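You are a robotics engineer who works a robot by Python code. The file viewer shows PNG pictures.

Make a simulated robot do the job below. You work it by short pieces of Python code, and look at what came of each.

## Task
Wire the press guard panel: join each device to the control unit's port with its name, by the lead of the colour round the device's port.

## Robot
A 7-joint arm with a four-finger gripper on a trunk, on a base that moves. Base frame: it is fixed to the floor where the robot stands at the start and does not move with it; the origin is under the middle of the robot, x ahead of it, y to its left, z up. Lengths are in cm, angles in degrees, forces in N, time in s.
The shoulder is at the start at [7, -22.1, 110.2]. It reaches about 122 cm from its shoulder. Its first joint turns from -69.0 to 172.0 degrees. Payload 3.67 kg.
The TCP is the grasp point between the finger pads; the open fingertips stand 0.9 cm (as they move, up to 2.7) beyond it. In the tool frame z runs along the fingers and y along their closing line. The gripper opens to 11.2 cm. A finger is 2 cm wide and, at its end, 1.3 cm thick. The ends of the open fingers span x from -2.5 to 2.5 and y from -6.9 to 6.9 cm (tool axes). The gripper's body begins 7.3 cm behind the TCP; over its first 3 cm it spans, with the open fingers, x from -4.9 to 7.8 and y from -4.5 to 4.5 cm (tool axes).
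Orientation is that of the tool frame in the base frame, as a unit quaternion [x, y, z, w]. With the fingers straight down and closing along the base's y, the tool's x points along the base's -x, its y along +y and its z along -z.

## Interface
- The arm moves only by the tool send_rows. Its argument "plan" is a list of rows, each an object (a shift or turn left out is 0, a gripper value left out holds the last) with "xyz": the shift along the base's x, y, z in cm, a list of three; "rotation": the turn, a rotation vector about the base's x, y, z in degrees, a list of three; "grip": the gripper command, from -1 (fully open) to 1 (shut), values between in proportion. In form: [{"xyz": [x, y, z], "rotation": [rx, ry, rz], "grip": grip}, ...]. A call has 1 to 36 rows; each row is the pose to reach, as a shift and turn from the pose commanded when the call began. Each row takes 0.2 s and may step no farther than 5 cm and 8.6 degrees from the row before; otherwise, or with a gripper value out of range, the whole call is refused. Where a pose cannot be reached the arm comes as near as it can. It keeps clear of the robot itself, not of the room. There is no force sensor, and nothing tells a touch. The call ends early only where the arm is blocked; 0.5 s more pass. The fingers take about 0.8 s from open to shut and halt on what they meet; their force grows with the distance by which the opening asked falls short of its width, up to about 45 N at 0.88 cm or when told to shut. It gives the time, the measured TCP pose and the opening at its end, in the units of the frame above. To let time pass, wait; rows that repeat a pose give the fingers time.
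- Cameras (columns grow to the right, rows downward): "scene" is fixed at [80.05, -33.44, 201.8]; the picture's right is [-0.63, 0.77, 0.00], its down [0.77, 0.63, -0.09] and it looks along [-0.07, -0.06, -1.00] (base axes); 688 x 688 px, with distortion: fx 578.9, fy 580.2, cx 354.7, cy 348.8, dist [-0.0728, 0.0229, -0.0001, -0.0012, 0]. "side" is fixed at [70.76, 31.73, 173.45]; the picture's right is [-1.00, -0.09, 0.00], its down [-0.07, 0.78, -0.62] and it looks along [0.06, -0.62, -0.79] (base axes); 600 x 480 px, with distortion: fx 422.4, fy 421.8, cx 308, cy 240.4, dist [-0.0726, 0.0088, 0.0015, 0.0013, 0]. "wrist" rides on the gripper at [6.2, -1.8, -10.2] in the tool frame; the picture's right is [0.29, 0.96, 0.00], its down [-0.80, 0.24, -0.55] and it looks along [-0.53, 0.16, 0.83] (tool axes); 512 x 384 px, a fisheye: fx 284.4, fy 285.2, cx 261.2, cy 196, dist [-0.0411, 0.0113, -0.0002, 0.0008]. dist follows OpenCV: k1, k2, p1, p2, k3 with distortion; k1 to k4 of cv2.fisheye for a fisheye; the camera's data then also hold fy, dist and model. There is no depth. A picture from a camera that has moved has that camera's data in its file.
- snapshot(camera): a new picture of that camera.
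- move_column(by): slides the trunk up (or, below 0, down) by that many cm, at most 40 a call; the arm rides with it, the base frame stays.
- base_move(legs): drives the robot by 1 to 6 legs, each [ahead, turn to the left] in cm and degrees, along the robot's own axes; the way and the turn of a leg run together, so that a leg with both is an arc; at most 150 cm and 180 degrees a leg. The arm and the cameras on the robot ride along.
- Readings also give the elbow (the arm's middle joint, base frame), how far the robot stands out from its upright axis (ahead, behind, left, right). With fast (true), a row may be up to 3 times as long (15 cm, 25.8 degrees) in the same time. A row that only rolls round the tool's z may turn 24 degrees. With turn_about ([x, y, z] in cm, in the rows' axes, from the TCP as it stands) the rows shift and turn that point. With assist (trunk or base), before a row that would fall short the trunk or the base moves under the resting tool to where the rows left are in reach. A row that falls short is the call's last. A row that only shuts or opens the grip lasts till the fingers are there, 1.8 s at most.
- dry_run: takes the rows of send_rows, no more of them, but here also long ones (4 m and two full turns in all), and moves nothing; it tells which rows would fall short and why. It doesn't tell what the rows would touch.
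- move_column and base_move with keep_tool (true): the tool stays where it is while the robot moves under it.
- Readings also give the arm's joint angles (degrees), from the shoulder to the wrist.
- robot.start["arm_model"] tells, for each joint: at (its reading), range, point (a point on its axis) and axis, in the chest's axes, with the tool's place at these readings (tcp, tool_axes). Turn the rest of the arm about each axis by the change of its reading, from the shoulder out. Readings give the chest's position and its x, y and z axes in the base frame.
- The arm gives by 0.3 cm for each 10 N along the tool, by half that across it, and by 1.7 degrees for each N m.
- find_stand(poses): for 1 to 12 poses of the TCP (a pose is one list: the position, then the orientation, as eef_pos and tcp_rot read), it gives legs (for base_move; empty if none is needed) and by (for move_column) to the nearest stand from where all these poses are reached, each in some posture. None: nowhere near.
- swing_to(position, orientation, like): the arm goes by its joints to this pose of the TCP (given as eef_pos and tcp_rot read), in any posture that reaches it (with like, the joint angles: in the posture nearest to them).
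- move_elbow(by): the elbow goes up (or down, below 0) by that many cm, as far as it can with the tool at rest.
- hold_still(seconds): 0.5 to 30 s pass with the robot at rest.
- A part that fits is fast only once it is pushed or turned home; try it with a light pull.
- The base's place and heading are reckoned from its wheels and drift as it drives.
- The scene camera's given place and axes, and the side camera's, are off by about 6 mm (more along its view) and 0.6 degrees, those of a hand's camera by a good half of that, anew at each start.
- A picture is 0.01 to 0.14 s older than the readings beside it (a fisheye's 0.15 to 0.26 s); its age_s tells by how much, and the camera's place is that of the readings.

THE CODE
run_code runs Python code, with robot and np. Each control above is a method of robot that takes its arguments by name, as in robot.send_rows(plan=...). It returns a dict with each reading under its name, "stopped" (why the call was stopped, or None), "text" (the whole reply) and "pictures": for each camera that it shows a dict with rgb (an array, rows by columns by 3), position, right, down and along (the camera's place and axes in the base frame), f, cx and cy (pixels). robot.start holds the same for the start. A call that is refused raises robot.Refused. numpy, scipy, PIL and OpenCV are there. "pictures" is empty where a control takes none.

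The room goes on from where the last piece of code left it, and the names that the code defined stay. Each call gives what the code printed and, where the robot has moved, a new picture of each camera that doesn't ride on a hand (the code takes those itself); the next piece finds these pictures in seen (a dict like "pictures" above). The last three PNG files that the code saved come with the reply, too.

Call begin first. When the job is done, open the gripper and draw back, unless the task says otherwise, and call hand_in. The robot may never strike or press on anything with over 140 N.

Request:
begin()

```text
The code runs in /workdir/runs/start0.
t: 0.0
eef_pos: [42.68, -59.8, 120.64]
tcp_rot: [0.0, 1.0, 0.0, 0.0]
grip_width: 11.17
joint angles: [169.6, -3.1, -53.6, 113.3, 11.4, -63.4, -58.1]
elbow: [18.62, -22.36, 160.92]
trunk travel left (down, up): [-55.0, 29.0]
robot x, y, heading: [0.62, -0.08, -0.1]
stands out: [49.0, 28.0, 30.0, 67.6]
chest position: [0.1, -0.02, 110.16]
chest axes: [[1.0, 0.0, -0.0001], [0.0, 1.0, 0.0004], [0.0001, -0.0004, 1.0]]
at 0 s; pictures: scene, side
```

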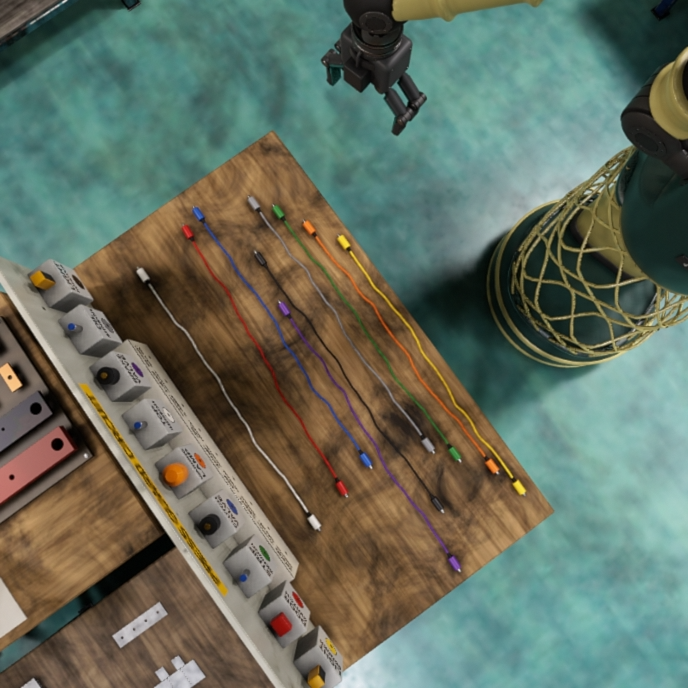

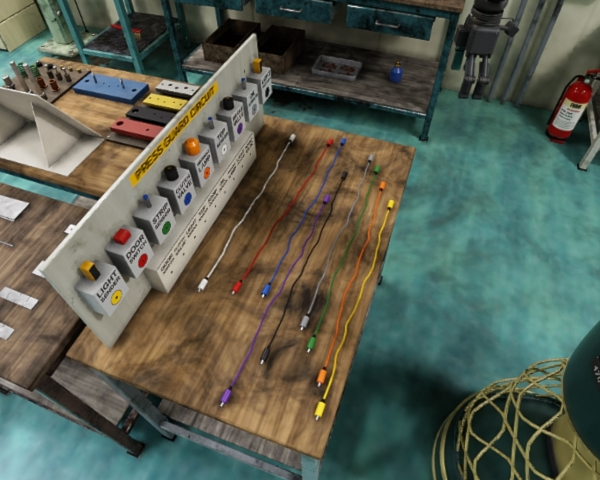

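```python
import numpy as np, cv2, json
from PIL import Image
s=robot.start
for k,v in s.items():
    if k not in('pictures',): print(k, v)
for n,p in s['pictures'].items():
    print(n,{k:(v if k!='rgb' else v.shape) for k,v in p.items()})
def save(name,img,scale=1,box=None):
    if box: img=img[box[1]:box[3],box[0]:box[2]]
    img=cv2.resize(img,None,fx=scale,fy=scale,interpolation=cv2.INTER_CUBIC)
    Image.fromarray(img).save(name)
save('a.png',s['pictures']['side']['rgb'],4,(40,30,320,360))
save('b.png',s['pictures']['scene']['rgb'],2)
```

```text
stopped None
text t: 0.0
eef_pos: [42.68, -59.8, 120.64]
tcp_rot: [0.0, 1.0, 0.0, 0.0]
grip_width: 11.17
joint angles: [169.6, -3.1, -53.6, 113.3, 11.4, -63.4, -58.1]
elbow: [18.62, -22.36, 160.92]
trunk travel left (down, up): [-55.0, 29.0]
robot x, y, heading: [0.62, -0.08, -0.1]
stands out: [49.0, 28.0, 30.0, 67.6]
chest position: [0.1, -0.02, 110.16]
chest axes: [[1.0, 0.0, -0.0001], [0.0, 1.0, 0.0004], [0.0001, -0.0004, 1.0]]
t 0.0
eef_pos [42.68, -59.8, 120.64]
tcp_rot [0.0, 1.0, 0.0, 0.0]
grip_width 11.17
joint angles [169.6, -3.1, -53.6, 113.3, 11.4, -63.4, -58.1]
elbow [18.62, -22.36, 160.92]
trunk travel left (down, up) [-55.0, 29.0]
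robot x, y, heading [0.62, -0.08, -0.1]
stands out [49.0, 28.0, 30.0, 67.6]
chest position [0.1, -0.02, 110.16]
chest axes [[1.0, 0.0, -0.0001], [0.0, 1.0, 0.0004], [0.0001, -0.0004, 1.0]]
arm_model {'at': [169.6, -3.12, -53.57, 113.31, 11.43, -63.41, -58.11], 'range': [[-66.0, 170.0], [-23.0, 147.0], [-147.0, 147.0], [2.0, 144.0], [-164.0, 164.0], [-115.0, 115.0], [-172.0, 172.0]], 'point': [[6.99, -13.57, 0.01], [6.99, -22.1, 0.02], [9.8, -21.25, 15.34], [18.53, -22.19, 50.85], [27.24, -34.83, 47.19], [42.66, -59.62, 32.59], [42.66, -59.63, 27.09]], 'axis': [[0.0, -1.0, 0.0004], [0.9836, -0.0001, -0.1805], [0.1802, 0.0548, 0.9821], [0.7855, 0.5929, -0.1773], [0.4723, -0.7595, -0.4472], [-0.8492, -0.5281, 0.0], [0.0002, -0.0004, -1.0]], 'slides': [False, False, False, False, False, False, False], 'tcp': [42.66, -59.63, 10.44], 'tool_axes': [[-1.0, 0.0002, -0.0002], [0.0002, 1.0, -0.0004], [0.0002, -0.0004, -1.0]]}
scene {'position': array([ 80.05, -33.44, 201.8 ]), 'right': array([-0.6321,  0.7749,  0.    ]), 'down': array([ 0.7717,  0.6295, -0.0904]), 'along': array([-0.07  , -0.0571, -0.9959]), 'f': 578.9, 'cx': 354.7, 'cy': 348.8, 'fy': 580.2, 'dist': array([-0.0728,  0.0229, -0.0001, -0.0012,  0.    ]), 'model': 'radial', 'age_s': 0.085, 'rgb': (688, 688, 3)}
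wrist {'position': array([ 36.48, -61.53, 130.78]), 'right': array([-2.891e-01,  9.572e-01,  3.000e-04]), 'down': array([0.7968, 0.2405, 0.5543]), 'along': array([ 0.5306,  0.1604, -0.8323]), 'f': 284.4, 'cx': 261.2, 'cy': 196.0, 'fy': 285.2, 'dist': array([-0.0411,  0.0113, -0.0002,  0.0008]), 'model': 'fisheye', 'age_s': 0.23, 'rgb': (384, 512, 3)}
side {'position': array([ 70.76,  31.73, 173.45]), 'right': array([-0.9958, -0.0912,  0.    ]), 'down': array([-0.0717,  0.7832, -0.6177]), 'along': array([ 0.0563, -0.6151, -0.7864]), 'f': 422.4, 'cx': 308.0, 'cy': 240.4, 'fy': 421.8, 'dist': array([-0.0726,  0.0088,  0.0015,  0.0013,  0.    ]), 'model': 'radial', 'age_s': 0.084, 'rgb': (480, 600, 3)}
at 0 s; pictures: a.png, b.png
```

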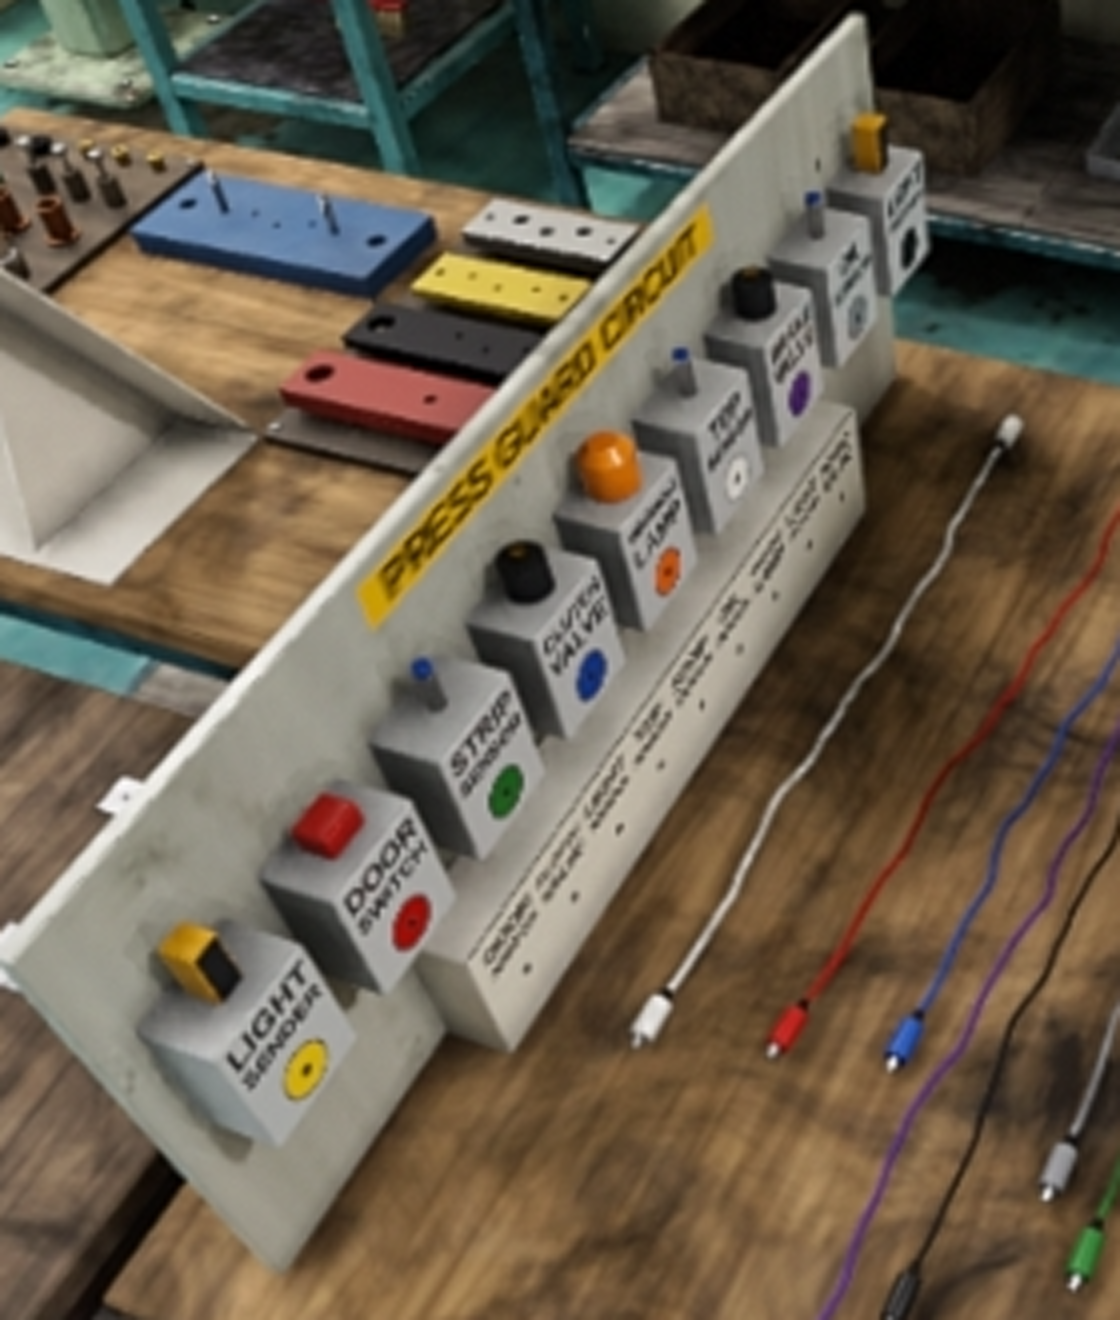

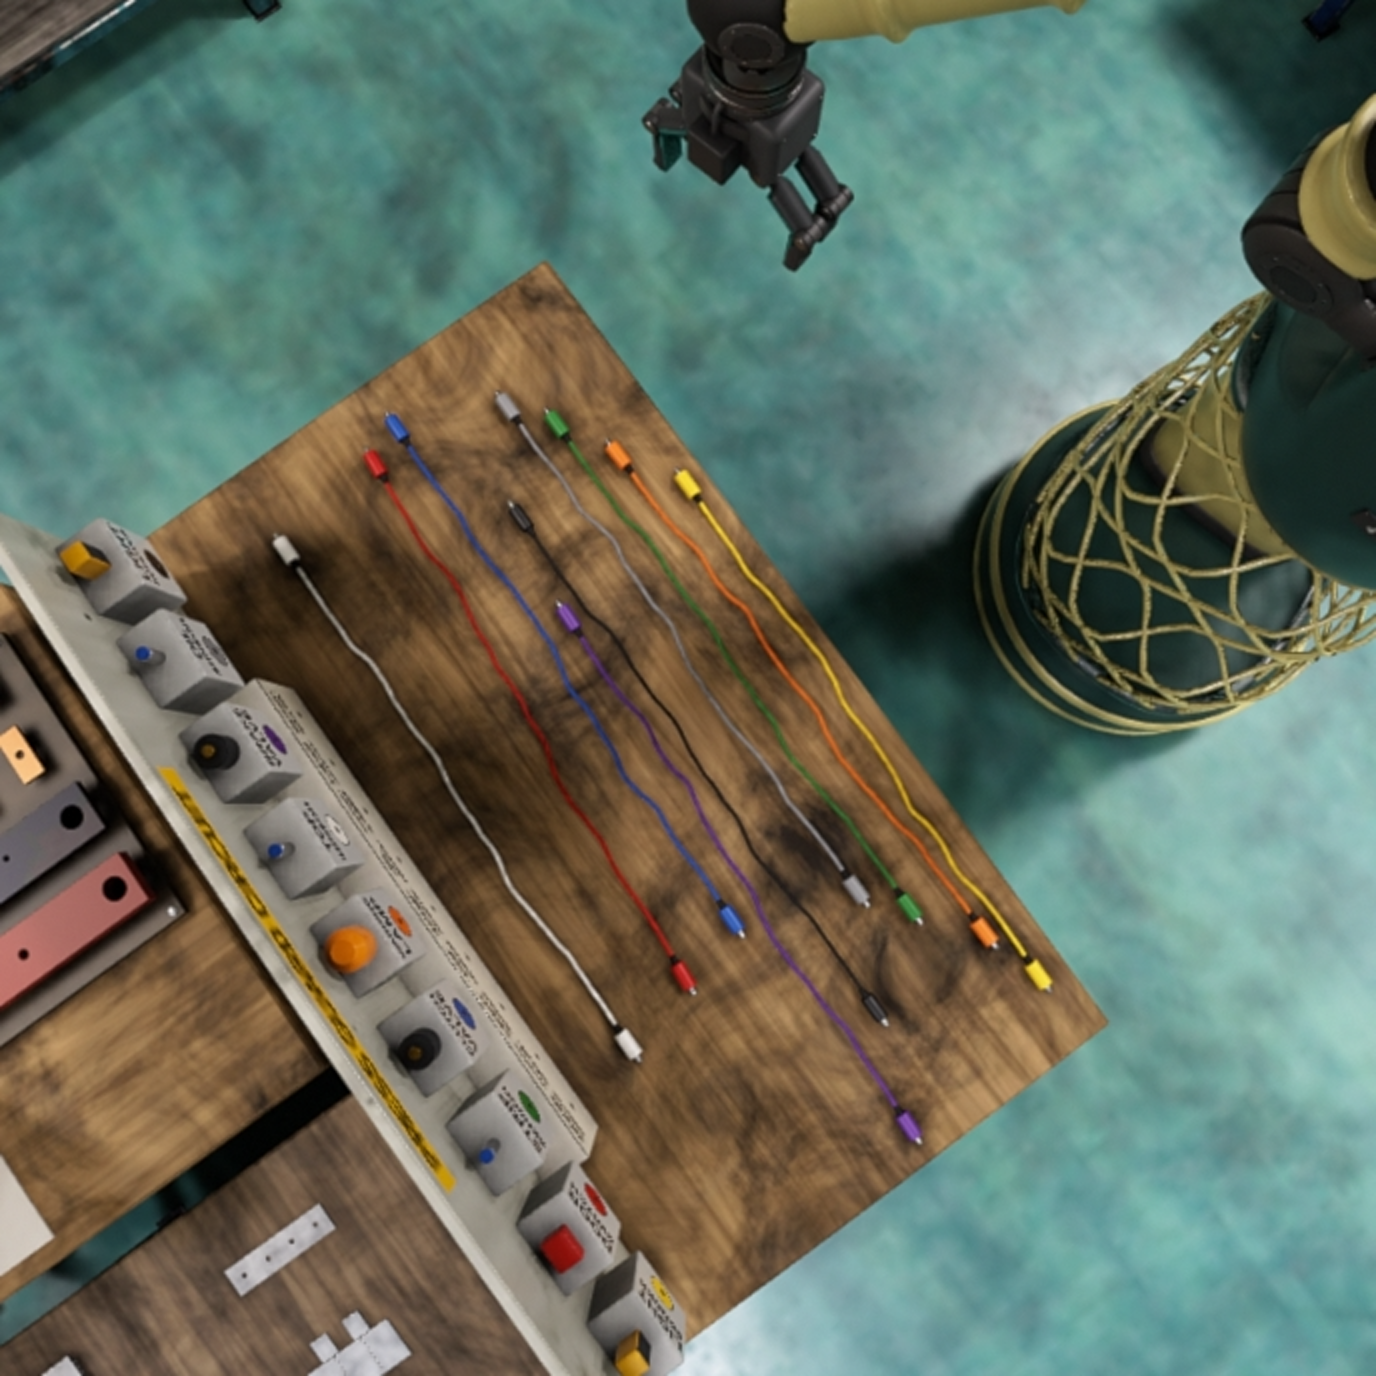

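```python
from scipy.spatial.transform import Rotation as Rot
from scipy.optimize import least_squares
import time
np.set_printoptions(precision=2,suppress=True,linewidth=150)
def Kof(p): return np.array([[p['f'],0,p['cx']],[0,p['fy'],p['cy']],[0,0,1.]])
def Rof(p):
    R=np.array([p['right'],p['down'],p['along']],float).T
    u,_,vt=np.linalg.svd(R); return u@vt
def rays(p,uv):
    uv=np.asarray(uv,float).reshape(-1,1,2)
    if p['model']=='fisheye': n=cv2.fisheye.undistortPoints(uv,Kof(p),np.array(p['dist'],float))
    else: n=cv2.undistortPoints(uv,Kof(p),np.array(p['dist'],float))
    n=n.reshape(-1,2); d=np.c_[n,np.ones(len(n))]@Rof(p).T
    return d/np.linalg.norm(d,axis=1,keepdims=True)
def proj(p,X):
    X=np.asarray(X,float).reshape(-1,3); c=(X-p['position'])@Rof(p)
    if p['model']=='fisheye':
        r=np.hypot(c[:,0],c[:,1]); th=np.arctan2(r,c[:,2]); k=p['dist']
        td=th*(1+k[0]*th**2+k[1]*th**4+k[2]*th**6+k[3]*th**8); sc=td/np.maximum(r,1e-12)
        return np.c_[p['f']*c[:,0]*sc+p['cx'],p['fy']*c[:,1]*sc+p['cy']]
    return cv2.projectPoints(c.reshape(-1,1,3),np.zeros(3),np.zeros(3),Kof(p),np.array(p['dist'],float))[0].reshape(-1,2)
def tri(obs):
    A=np.zeros((3,3));b=np.zeros(3);L=[]
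    for p,uv in obs:
        d=rays(p,uv)[0];M=np.eye(3)-np.outer(d,d);A+=M;b+=M@p['position'];L.append((M,p['position']))
    X=np.linalg.solve(A,b); return X,[float(np.linalg.norm(M@(X-o))) for M,o in L]
def onz(p,uv,z):
    d=rays(p,uv); return p['position']+d*((z-p['position'][2])/d[:,2])[:,None]
sc0=s['pictures']['scene'];sd0=s['pictures']['side']
pts={'whL':((314,522),(203,285)),'redL':((341.5,488),(237,286)),'bluL':((366,460),(266.5,290)),'purL':((454.5,563),(226,397)),'yelL':((519,487),(319.5,410)),'orL':((492,466),(322,376)),'grnL':((455,454),(311,343)),'gryL':((428,445),(304,322)),'blkL':((437,504),(265,356)),
'whR':((143,275),(292,139)),'redR':((187.5,232),(330,142)),'yelR':((343.5,242),(391,204)),'corner1':((273,131),(415,147)),'corner2':((554,511),(322,458)),
'yelport':((331,646),(116.5,297)),'redport':((297.5,599),(142.5,260.5)),'grnport':((264.5,553),(166.5,227.5)),'bluport':((232,506),(187.5,198.5)),'orport':((200,460),(206.7,172.5)),'whport':((168,414),(224,149)),'purport':((137,369),(239.7,128.5)),'blkport':((76,281),(267,91)),
'cu_tl':((298,565),(157.5,270)),'cu_tr':((146,344),(253,131.5))}
for k,(a,b) in pts.items(): print(k,*tri([(sc0,a),(sd0,b)]))
```

```text
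whL [104.16 -24.33  79.55] [0.5716164070002459, 0.5716164070002617]
redL [ 95.   -24.38  80.34] [0.6121135199488826, 0.6121135199488763]
bluL [ 87.29 -24.05  80.08] [0.6784933222628402, 0.6784933222628702]
purL [92.27  3.76 79.15] [0.6463807245958304, 0.6463807245958086]
yelL [71.45  4.62 79.31] [0.6968651337990929, 0.6968651337990412]
orL [71.56 -2.74 80.02] [0.8001202314353252, 0.8001202314353275]
grnL [ 74.61 -10.4   80.29] [0.6978813856227173, 0.697881385622761]
gryL [ 76.76 -15.91  79.95] [0.6473518112356506, 0.6473518112356341]
blkL [85.09 -6.67 79.07] [0.6561583004292806, 0.6561583004292995]
whR [ 87.6  -86.09  79.69] [0.4129312175200122, 0.4129312175199902]
redR [ 74.28 -84.34  80.7 ] [0.4798130719155135, 0.4798130719155216]
yelR [ 54.58 -56.76  80.75] [0.713870988769333, 0.713870988769342]
corner1 [ 45.14 -84.79  80.43] [0.4540486453711383, 0.4540486453711221]
corner2 [70.41 14.03 78.04] [0.9082993226778011, 0.9082993226778019]
yelport [115.87  -9.43  96.56] [0.3690634625275077, 0.3690634625274944]
redport [113.31 -19.24  96.58] [0.31843191279872607, 0.31843191279872046]
grnport [110.63 -28.96  96.92] [0.4035022163463025, 0.40350221634627836]
bluport [108.04 -38.71  96.98] [0.32562847565092196, 0.32562847565093556]
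orport [105.44 -48.38  97.11] [0.3311991853022923, 0.3311991853022978]
whport [102.89 -58.19  97.16] [0.3144113414757271, 0.31441134147571953]
purport [100.4  -68.01  96.95] [0.3162342620465896, 0.3162342620466181]
blkport [ 95.32 -87.59  97.42] [0.34371433530903633, 0.34371433530907103]
cu_tl [111.72 -21.92  89.04] [0.6874420950055361, 0.687442095005538]
cu_tr [ 96.75 -70.66  94.05] [0.10928603259523414, 0.10928603259525166]
at 0 s; pictures: none, as the robot has not moved
```

```python
r=robot.snapshot(camera='wrist'); print(r['text'])
w0=r['pictures']['wrist']
r=robot.send_rows(plan=[{'grip':0.7}]); print(r['text']); print(r['pictures'].keys())
w1=robot.snapshot(camera='wrist')['pictures']['wrist']
save('a.png',np.hstack([w0['rgb'],w1['rgb']]),1.5)
sd1=robot.snapshot(camera='side')['pictures']['side'];sc1=robot.snapshot(camera='scene')['pictures']['scene']
save('b.png',np.hstack([sd0['rgb'][0:120,430:550],sd1['rgb'][0:120,430:550]]),5)
```

```text
taken
t: 1.2
eef_pos: [42.68, -59.79, 120.65]
tcp_rot: [0.0, 1.0, 0.001, 0.0]
grip_width: 1.71
joint angles: [169.6, -3.1, -53.5, 113.3, 11.4, -63.5, -58.1]
elbow: [18.62, -22.36, 160.92]
joints allow a turn about the tool's z of: [280.0, -110.0]
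trunk travel left (down, up): [-55.0, 29.0]
robot x, y, heading: [0.62, -0.08, -0.1]
stands out: [49.0, 28.0, 30.0, 66.3]
chest position: [0.1, -0.01, 110.16]
chest axes: [[1.0, 0.0, -0.0001], [0.0, 1.0, 0.0004], [0.0001, -0.0004, 1.0]]
dict_keys([])
at 1 s; pictures: scene, side, a.png, b.png
```

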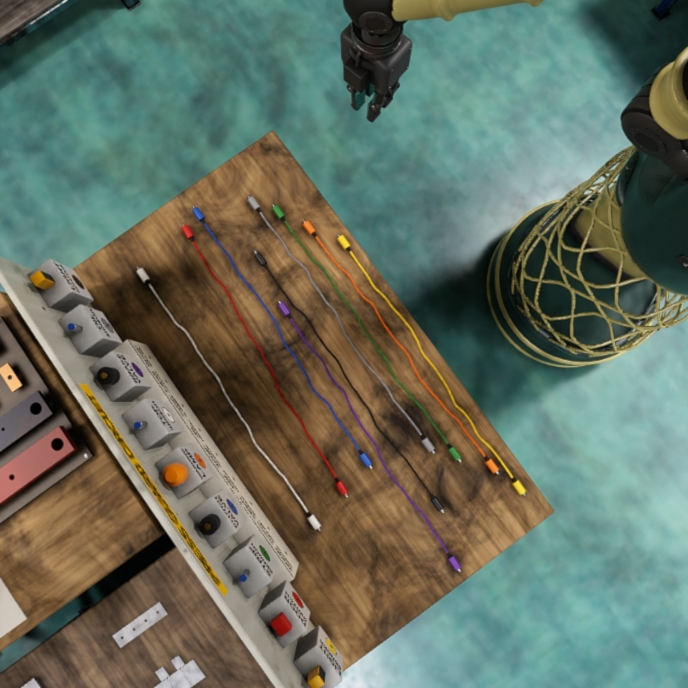

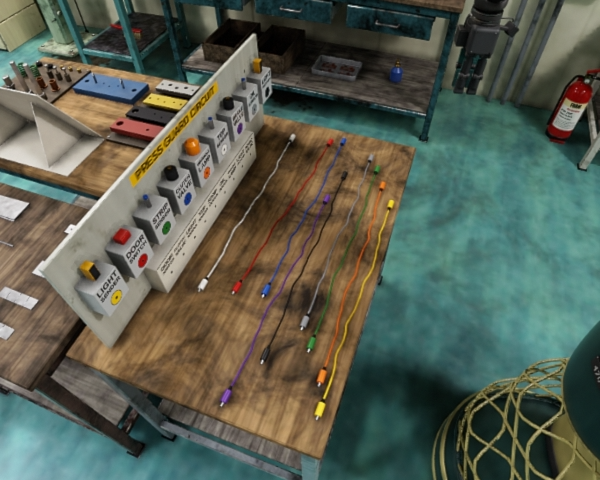

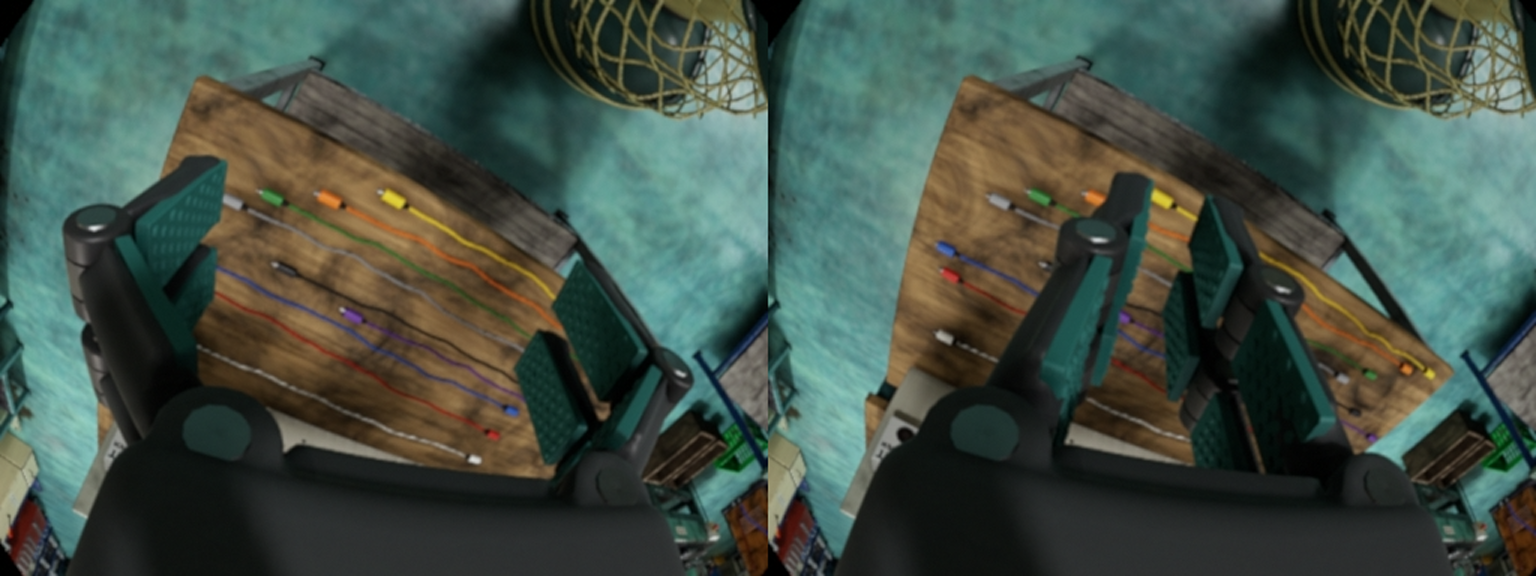

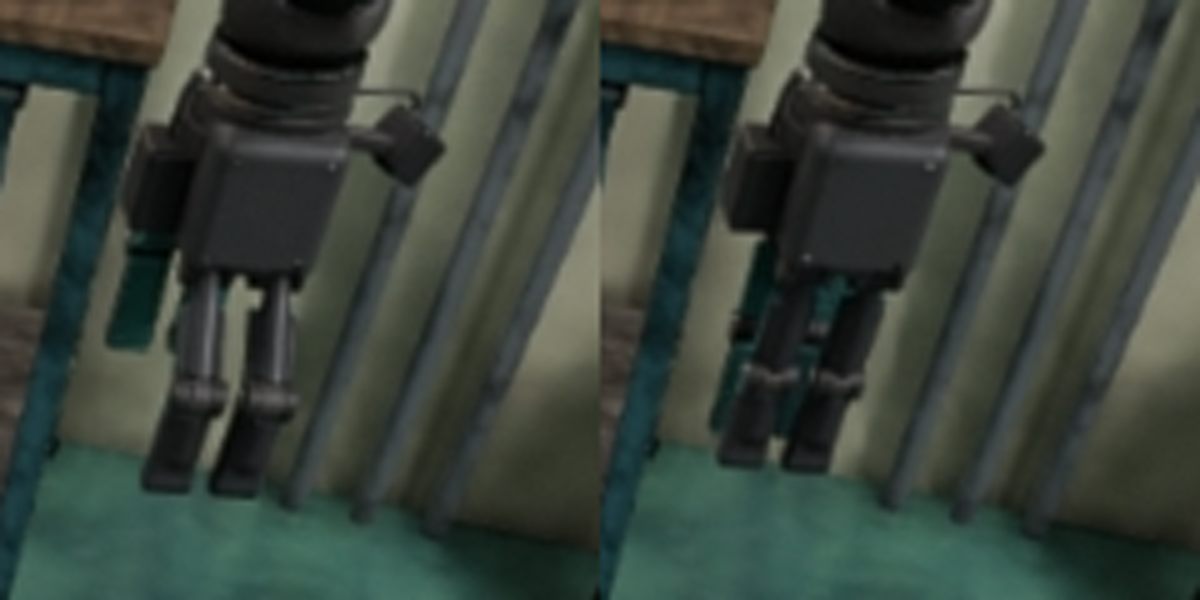

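```python
am=s['arm_model']; JA=np.array(am['at']);JP=np.array(am['point']);JX=np.array(am['axis']);JX/=np.linalg.norm(JX,axis=1,keepdims=True);JR=np.array(am['range'])
T0p=np.array(am['tcp']);T0R=np.array(am['tool_axes']).T
def fk(q,full=False):
    R=np.eye(3);t=np.zeros(3);P=[];A=[]
    for i in range(7):
        P.append(R@JP[i]+t);A.append(R@JX[i])
        Ri=Rot.from_rotvec(JX[i]*np.radians(q[i]-JA[i])).as_matrix()
        t=t+R@(JP[i]-Ri@JP[i]);R=R@Ri
    if full: return R@T0p+t,R@T0R,np.array(P),np.array(A)
    return R@T0p+t,R@T0R
def ik(p,R,q0,w=0.02,qref=None):
    qref=np.array(q0 if qref is None else qref,float)
    q=np.clip(np.array(q0,float),JR[:,0]+1,JR[:,1]-1)
    for it in range(80):
        pp,RR,P,A=fk(q,True)
        e=np.r_[p-pp,30*Rot.from_matrix(R@RR.T).as_rotvec()]
        J=np.vstack([np.cross(A,pp-P).T,30*A.T])
        Ji=J.T@np.linalg.inv(J@J.T+4*np.eye(6))
        dq=np.degrees(Ji@e)+(np.eye(7)-np.linalg.pinv(J)@J)@(qref-q)*(0.1 if it<50 else 0)
        dq*=min(1,15/np.abs(dq).max())
        q=np.clip(q+dq,JR[:,0]+1,JR[:,1]-1)
        if it>50 and np.linalg.norm(e)<0.01:break
    return q,np.linalg.norm(e)
def toolR(pin,tilt):
    # pin: horizontal direction of the plug's pin (=-tool x); tilt: fingers lean towards the pin
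    a=np.array([pin[0],pin[1],0.]);a/=np.linalg.norm(a);t=np.radians(tilt)
    z=np.sin(t)*a+np.cos(t)*np.array([0,0,-1.]);x=-np.cos(t)*a-np.sin(t)*np.array([0,0,1.])
    return np.c_[x,np.cross(z,x),z]
ang=np.radians(-14.7);U=np.array([np.cos(ang),np.sin(ang),0]);V=np.array([-np.sin(ang),np.cos(ang),0])
T={k:tri([(sc0,a),(sd0,b)])[0] for k,(a,b) in pts.items()}
for k,X in T.items(): print(k,round(X@U,1),round(X@V,1),round(X[2],1))
for bu,ch in[(20,110),(26,110),(26,125),(20,125)]:
    print('base u',bu,'chest',ch)
    for nm,(u,v,z),pin in [('yelL',(68,19,82),(0,1)),('yelR',(67,-38,82),(0,-1)),('gryR',(70,-53,82),(0,-1)),('whR',(106,-58,82),(0,-1)),('whL',(107,0,82),(0,1)),('purL',(88,24,82),(0,1)),('portL',(110,20,99),(1,0)),('portR',(110,-60,99),(1,0)),('cuL',(110,4,85),(1,0)),('cuR',(110,-44,85),(1,0))]:
        q,e=ik(np.array([u-bu,v-2,z-ch]),toolR(pin,7),[120,20,-30,90,0,-60,-20],qref=[120,30,-30,90,0,-60,0])
        print('  ',nm,q.round(0),round(e,2),fk(q,True)[2][3].round(0))
```

```text
whL 106.9 2.9 79.5
redL 98.1 0.5 80.3
bluL 90.5 -1.1 80.1
purL 88.3 27.1 79.1
yelL 67.9 22.6 79.3
orL 69.9 15.5 80.0
grnL 74.8 8.9 80.3
gryL 78.3 4.1 80.0
blkL 84.0 15.1 79.1
whR 106.6 -61.0 79.7
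redR 93.3 -62.7 80.7
yelR 67.2 -41.1 80.8
corner1 65.2 -70.6 80.4
corner2 64.5 31.4 78.0
yelport 114.5 20.3 96.6
redport 114.5 10.1 96.6
grnport 114.4 0.1 96.9
bluport 114.3 -10.0 97.0
orport 114.3 -20.0 97.1
whport 114.3 -30.2 97.2
purport 114.4 -40.3 97.0
blkport 114.4 -60.5 97.4
cu_tl 113.6 7.2 89.0
cu_tr 111.5 -43.8 94.1
base u 20 chest 110
   yelL [141. -15.  39. 122. -30. -17. -22.] 0.0 [40. -6. 37.]
   yelR [144.   2. -22. 138.  37.  -7.  35.] 0.0 [ 40. -25.  40.]
   gryR [141.  11. -34. 125.  30. -15.  28.] 0.0 [ 41. -34.  38.]
   whR [116.   9. -31.  69.  23. -49.  53.] 0.0 [ 54. -32.  20.]
   whL [120.   3.  24.  78. -22. -45. -64.] 0.0 [ 54. -23.  23.]
   purL [128. -13.  35.  93. -25. -35. -38.] 0.0 [48. -8. 28.]
   portL [129. -22.  15.  60.  -1. -60.  27.] 0.35 [46. -2. 27.]
   portR [129.  23. -12.  60.  -2. -60. -25.] 0.0 [ 46. -43.  27.]
   cuL [125. -18.   4.  75.   8. -42.  12.] 0.0 [49. -6. 26.]
   cuR [125.  16.  -6.  75.  -3. -42. -15.] 0.0 [ 50. -37.  26.]
base u 26 chest 110
   yelL [146. -19.  43. 128. -28. -12. -19.] 0.0 [36. -3. 39.]
   yelR [147.   7. -23. 143.  34.  -0.  33.] 1.86 [ 38. -30.  41.]
   gryR [145.  15. -37. 131.  28. -10.  25.] 0.0 [ 38. -37.  39.]
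   whR [121.   8. -32.  80.  25. -43.  48.] 0.0 [ 53. -31.  24.]
   whL [124.   5.  26.  89. -27. -40. -58.] 0.0 [ 52. -25.  26.]
   purL [131. -14.  37. 101. -27. -30. -32.] 0.0 [46. -7. 31.]
   portL [136. -22.  18.  72.  -1. -54.  29.] 0.17 [43. -2. 32.]
   portR [137.  25. -14.  72.  -6. -54. -25.] 0.0 [ 42. -45.  32.]
   cuL [131. -18.   7.  86.   7. -36.  13.] 0.0 [47. -5. 30.]
   cuR [131.  17.  -7.  86.  -5. -36. -14.] 0.0 [ 47. -38.  30.]
base u 26 chest 125
   yelL [132. -22.  32. 123. -13.   3. -34.] 8.82 [44. -1. 30.]
   yelR [128.  22. -13. 138.  28.  19.  37.] 0.0 [ 47. -42.  26.]
   gryR [131.  28. -26. 126.  25.   5.  27.] 0.0 [ 43. -48.  27.]
   whR [109.  11. -27.  75.  28. -36.  48.] 0.0 [ 56. -34.  13.]
   whL [112.   2.  23.  85. -30. -32. -58.] 0.0 [ 57. -23.  16.]
   purL [119. -21.  29.  97. -30. -20. -31.] 0.0 [50. -2. 21.]
   portL [125. -22.  18.  73.  -8. -43.  34.] 0.48 [48. -2. 25.]
   portR [127.  28. -10.  74.  -6. -43. -25.] 0.0 [ 46. -47.  25.]
   cuL [118. -20.   4.  82.   8. -28.  13.] 0.0 [52. -4. 20.]
   cuR [118.  19.  -4.  82.  -5. -27. -15.] 0.0 [ 52. -39.  20.]
base u 20 chest 125
   yelL [129. -22.  29. 117. -32.  -3. -19.] 4.89 [46. -1. 27.]
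   yelR [127.  16. -13. 132.  33.  11.  37.] 0.0 [ 49. -37.  27.]
   gryR [128.  23. -24. 120.  29.  -1.  29.] 0.0 [ 46. -44.  26.]
   whR [104.  12. -27.  63.  25. -43.  54.] 0.0 [ 57. -34.   9.]
   whL [108.   1.  22.  73. -24. -38. -65.] 0.0 [ 57. -21.  13.]
   purL [116. -19.  28.  89. -28. -26. -37.] 0.0 [52. -4. 18.]
   portL [119. -22.  15.  61.  -7. -49.  31.] 0.64 [51. -2. 20.]
   portR [120.  26.  -9.  61.  -2. -49. -26.] 0.0 [ 49. -45.  20.]
   cuL [113. -19.   1.  71.   8. -34.  12.] 0.0 [54. -5. 16.]
   cuR [113.  17.  -4.  71.  -2. -34. -16.] 0.0 [ 54. -38.  16.]
at 1 s; pictures: none, as the robot has not moved
```

```python
r=robot.base_move(legs=[[0,9.8],[23.5,0],[0,-24.5]]); print(r['text'])
```

```text
t: 5.4
eef_pos: [49.71, -64.55, 120.54]
tcp_rot: [0.129, 0.992, 0.001, 0.0]
grip_width: 1.71
joint angles: [169.7, -3.1, -53.5, 113.3, 11.4, -63.5, -58.0]
elbow: [35.67, -22.25, 161.09]
trunk travel left (down, up): [-55.0, 29.0]
robot x, y, heading: [23.53, 4.25, -14.7]
stands out: [49.1, 28.0, 30.0, 66.3]
chest position: [23.57, 3.96, 110.24]
chest axes: [[0.9672, -0.2538, -0.0002], [0.2538, 0.9672, 0.0003], [0.0001, -0.0003, 1.0]]
at 5 s; pictures: scene, side
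```

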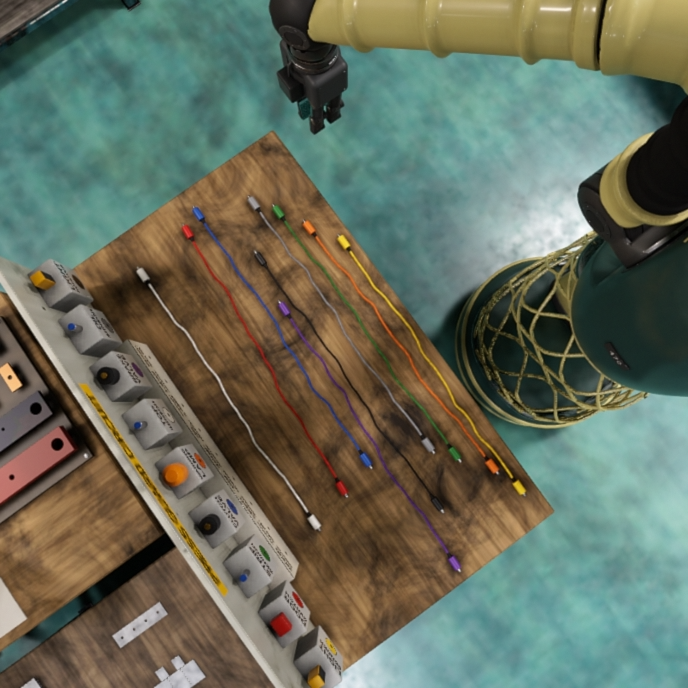

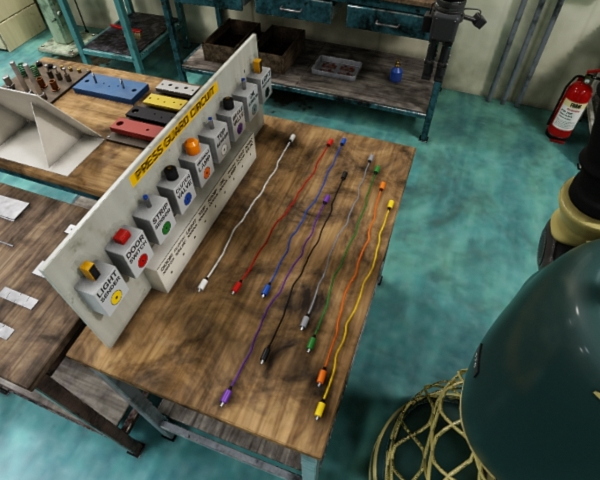

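```python
RP=np.c_[U,V,[0,0,1.]]
def P_(p):
    q=dict(p)
    for k in('position','right','down','along'): q[k]=RP.T@np.array(p[k],float)
    return q
ST={}
def upd(r):
    ST['r']=r;ST['p']=RP.T@np.array(r['eef_pos']);ST['R']=RP.T@Rot.from_quat(r['tcp_rot']).as_matrix();ST['w']=r['grip_width'];ST['q']=np.array(r['joint angles'])
    return r
upd(r);ST['cp']=ST['p'].copy();ST['cR']=ST['R'].copy()
def resync(): ST['cp']=ST['p'].copy();ST['cR']=ST['R'].copy()
def g_of(w): return float(np.clip(1-2*w/11.2,-1,1))
class Stop(Exception):pass
def mkrows(way,step=4.0,rstep=7.0):
    rows=[];p0,R0=ST['cp'],ST['cR']
    for p,R in way:
        p=p0 if p is None else np.array(p,float);R=R0 if R is None else R
        rv=Rot.from_matrix(R@R0.T).as_rotvec()
        n=max(1,int(np.ceil(max(np.linalg.norm(p-p0)/step,np.degrees(np.linalg.norm(rv))/rstep)-1e-9)))
        for i in range(1,n+1): rows.append((p0+(p-p0)*i/n,Rot.from_rotvec(rv*i/n).as_matrix()@R0))
        p0,R0=p,R
    return rows
def toplan(rows,grip=None):
    pl=[]
    for p,R in rows:
        d={'xyz':[float(x) for x in RP@(p-ST['cp'])],'rotation':[float(x) for x in np.degrees(RP@Rot.from_matrix(R@ST['cR'].T).as_rotvec())]}
        if grip is not None:d['grip']=grip
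        pl.append(d)
    return pl
def path(way,step=4.0,rstep=7.0,grip=None):
    rows=mkrows(way,step,rstep)
    while rows:
        n=min(36,len(rows))
        while n>1 and max(np.degrees(Rot.from_matrix(R@ST['cR'].T).magnitude()) for p,R in rows[:n])>170:n-=1
        ch,rows=rows[:n],rows[n:]
        r=upd(robot.send_rows(plan=toplan(ch,grip)))
        if r['stopped']:
            print('STOPPED',r['text']);resync();raise Stop(r['stopped'])
        ST['cp'],ST['cR']=ch[-1][0].copy(),ch[-1][1].copy()
    return r
def go(p=None,R=None,**k): return path([(p,R)],**k)
def grip(w):
    g=1.0 if w<=0 else g_of(w)
    r=upd(robot.send_rows(plan=[{'grip':g}]));return r['grip_width']
def err(): return np.r_[ST['p']-ST['cp'],np.degrees(Rot.from_matrix(ST['R']@ST['cR'].T).as_rotvec())]
def stat(t=''): print(t,'p',ST['p'],'err',err(),'w',ST['w'],'q',ST['q'].round(0))
def wait(t=0.5): upd(robot.hold_still(seconds=t))
def snap(c='wrist'):
    p=P_(robot.snapshot(camera=c)['pictures'][c]);p['tp']=ST['p'].copy();p['tR']=ST['R'].copy();return p
def dry(way): 
    return robot.dry_run(plan=toplan(mkrows(way,1000,170)))['text']
stat()
print(dry([((96,-20,98),toolR((1,0),30))]))
path([((80,-35,112),toolR((1,0),10)),((96,-20,98),toolR((1,0),30))],grip=-1)
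stat();wait();stat()
print(ST['r']['text'])
w=snap();save('a.png',w['rgb'][::-1,::-1],2.5)
```

```text
p [ 64.46 -49.82 120.54] err [0. 0. 0. 0. 0. 0.] w 1.71 q [170.  -3. -54. 113.  11. -64. -58.]
every row is in reach
 p [ 95.82 -19.96  98.03] err [-0.18  0.04  0.03 -0.13  0.31 -0.07] w 11.18 q [152.  -3. -12. 119.  70. -12. -73.]
 p [ 95.85 -19.99  97.98] err [-0.15  0.01 -0.02  0.09  0.34 -0.01] w 11.18 q [152.  -3. -11. 119.  70. -12. -73.]
t: 9.1
eef_pos: [87.64, -43.66, 97.98]
tcp_rot: [0.124, 0.959, -0.032, 0.254]
grip_width: 11.18
joint angles: [152.3, -3.0, -11.4, 119.0, 69.6, -12.0, -72.9]
elbow: [51.65, -24.07, 154.79]
trunk travel left (down, up): [-55.0, 29.0]
robot x, y, heading: [23.53, 4.25, -14.7]
stands out: [76.8, 28.0, 30.0, 37.7]
chest position: [23.58, 3.94, 110.28]
chest axes: [[0.9673, -0.2536, -0.0003], [0.2536, 0.9673, 0.0005], [0.0002, -0.0005, 1.0]]
at 9 s; pictures: scene, side, a.png
```

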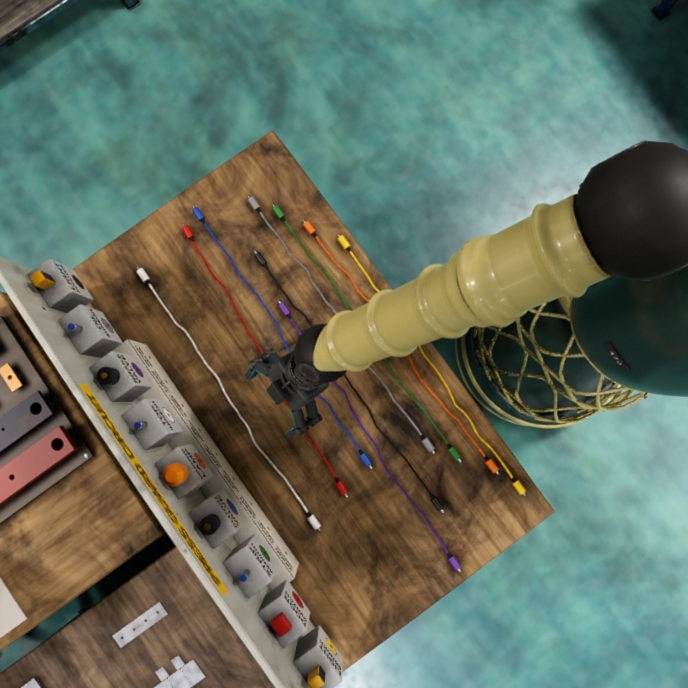

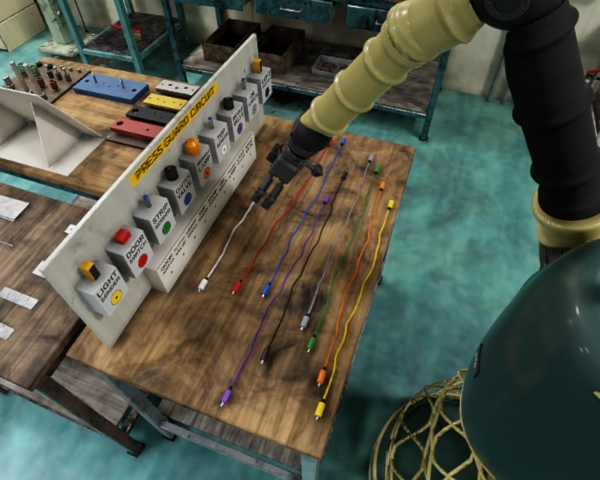

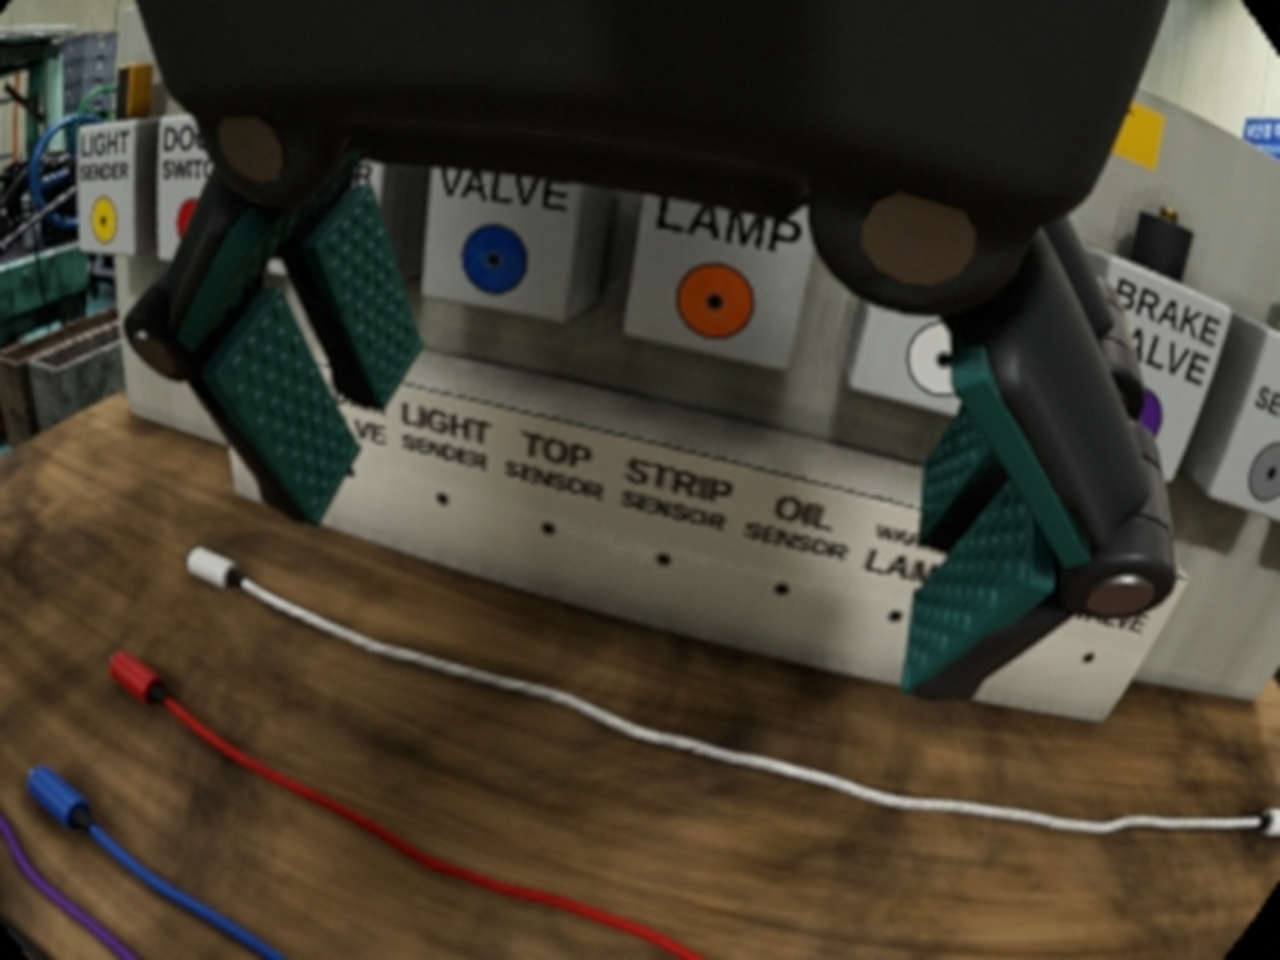

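```python
def rz(a): return Rot.from_euler('z',a,degrees=True).as_matrix()
def rx(a): return Rot.from_euler('x',a,degrees=True).as_matrix()
views=[w]
def look(p,R):
    go(p,R);wait(0.5);v=snap();v['q']=ST['q'].copy();views.append(v);return v
for v in [-30,-40,-50,-60]: look((104,v,101),toolR((1,0),25))
for v in [-42,-32,-22,-12,-2,6]: look((105,v,88.5),toolR((1,0),15))
for v in [19,10,0,-10,-20]: look((104,v,101),toolR((1,0),25))
stat()
def mont(ims,nc,sc=1,name='a.png'):
    ims=[np.ascontiguousarray(i) for i in ims]
    while len(ims)%nc: ims.append(np.zeros_like(ims[0]))
    save(name,np.vstack([np.hstack(ims[i:i+nc]) for i in range(0,len(ims),nc)]),sc)
mont([v['rgb'][::-1,::-1] for v in views[5:11]],3,1,'a.png')
mont([v['rgb'][::-1,::-1] for v in views[1:5]+views[11:]],3,1,'b.png')
```

```text
p [103.95 -20.01 101.13] err [-0.05 -0.01  0.13 -0.01 -0.16 -0.02] w 11.18 q [149.  17.   6. 104. -38. -23.  25.]
at 36 s; pictures: scene, side, a.png, b.png
```

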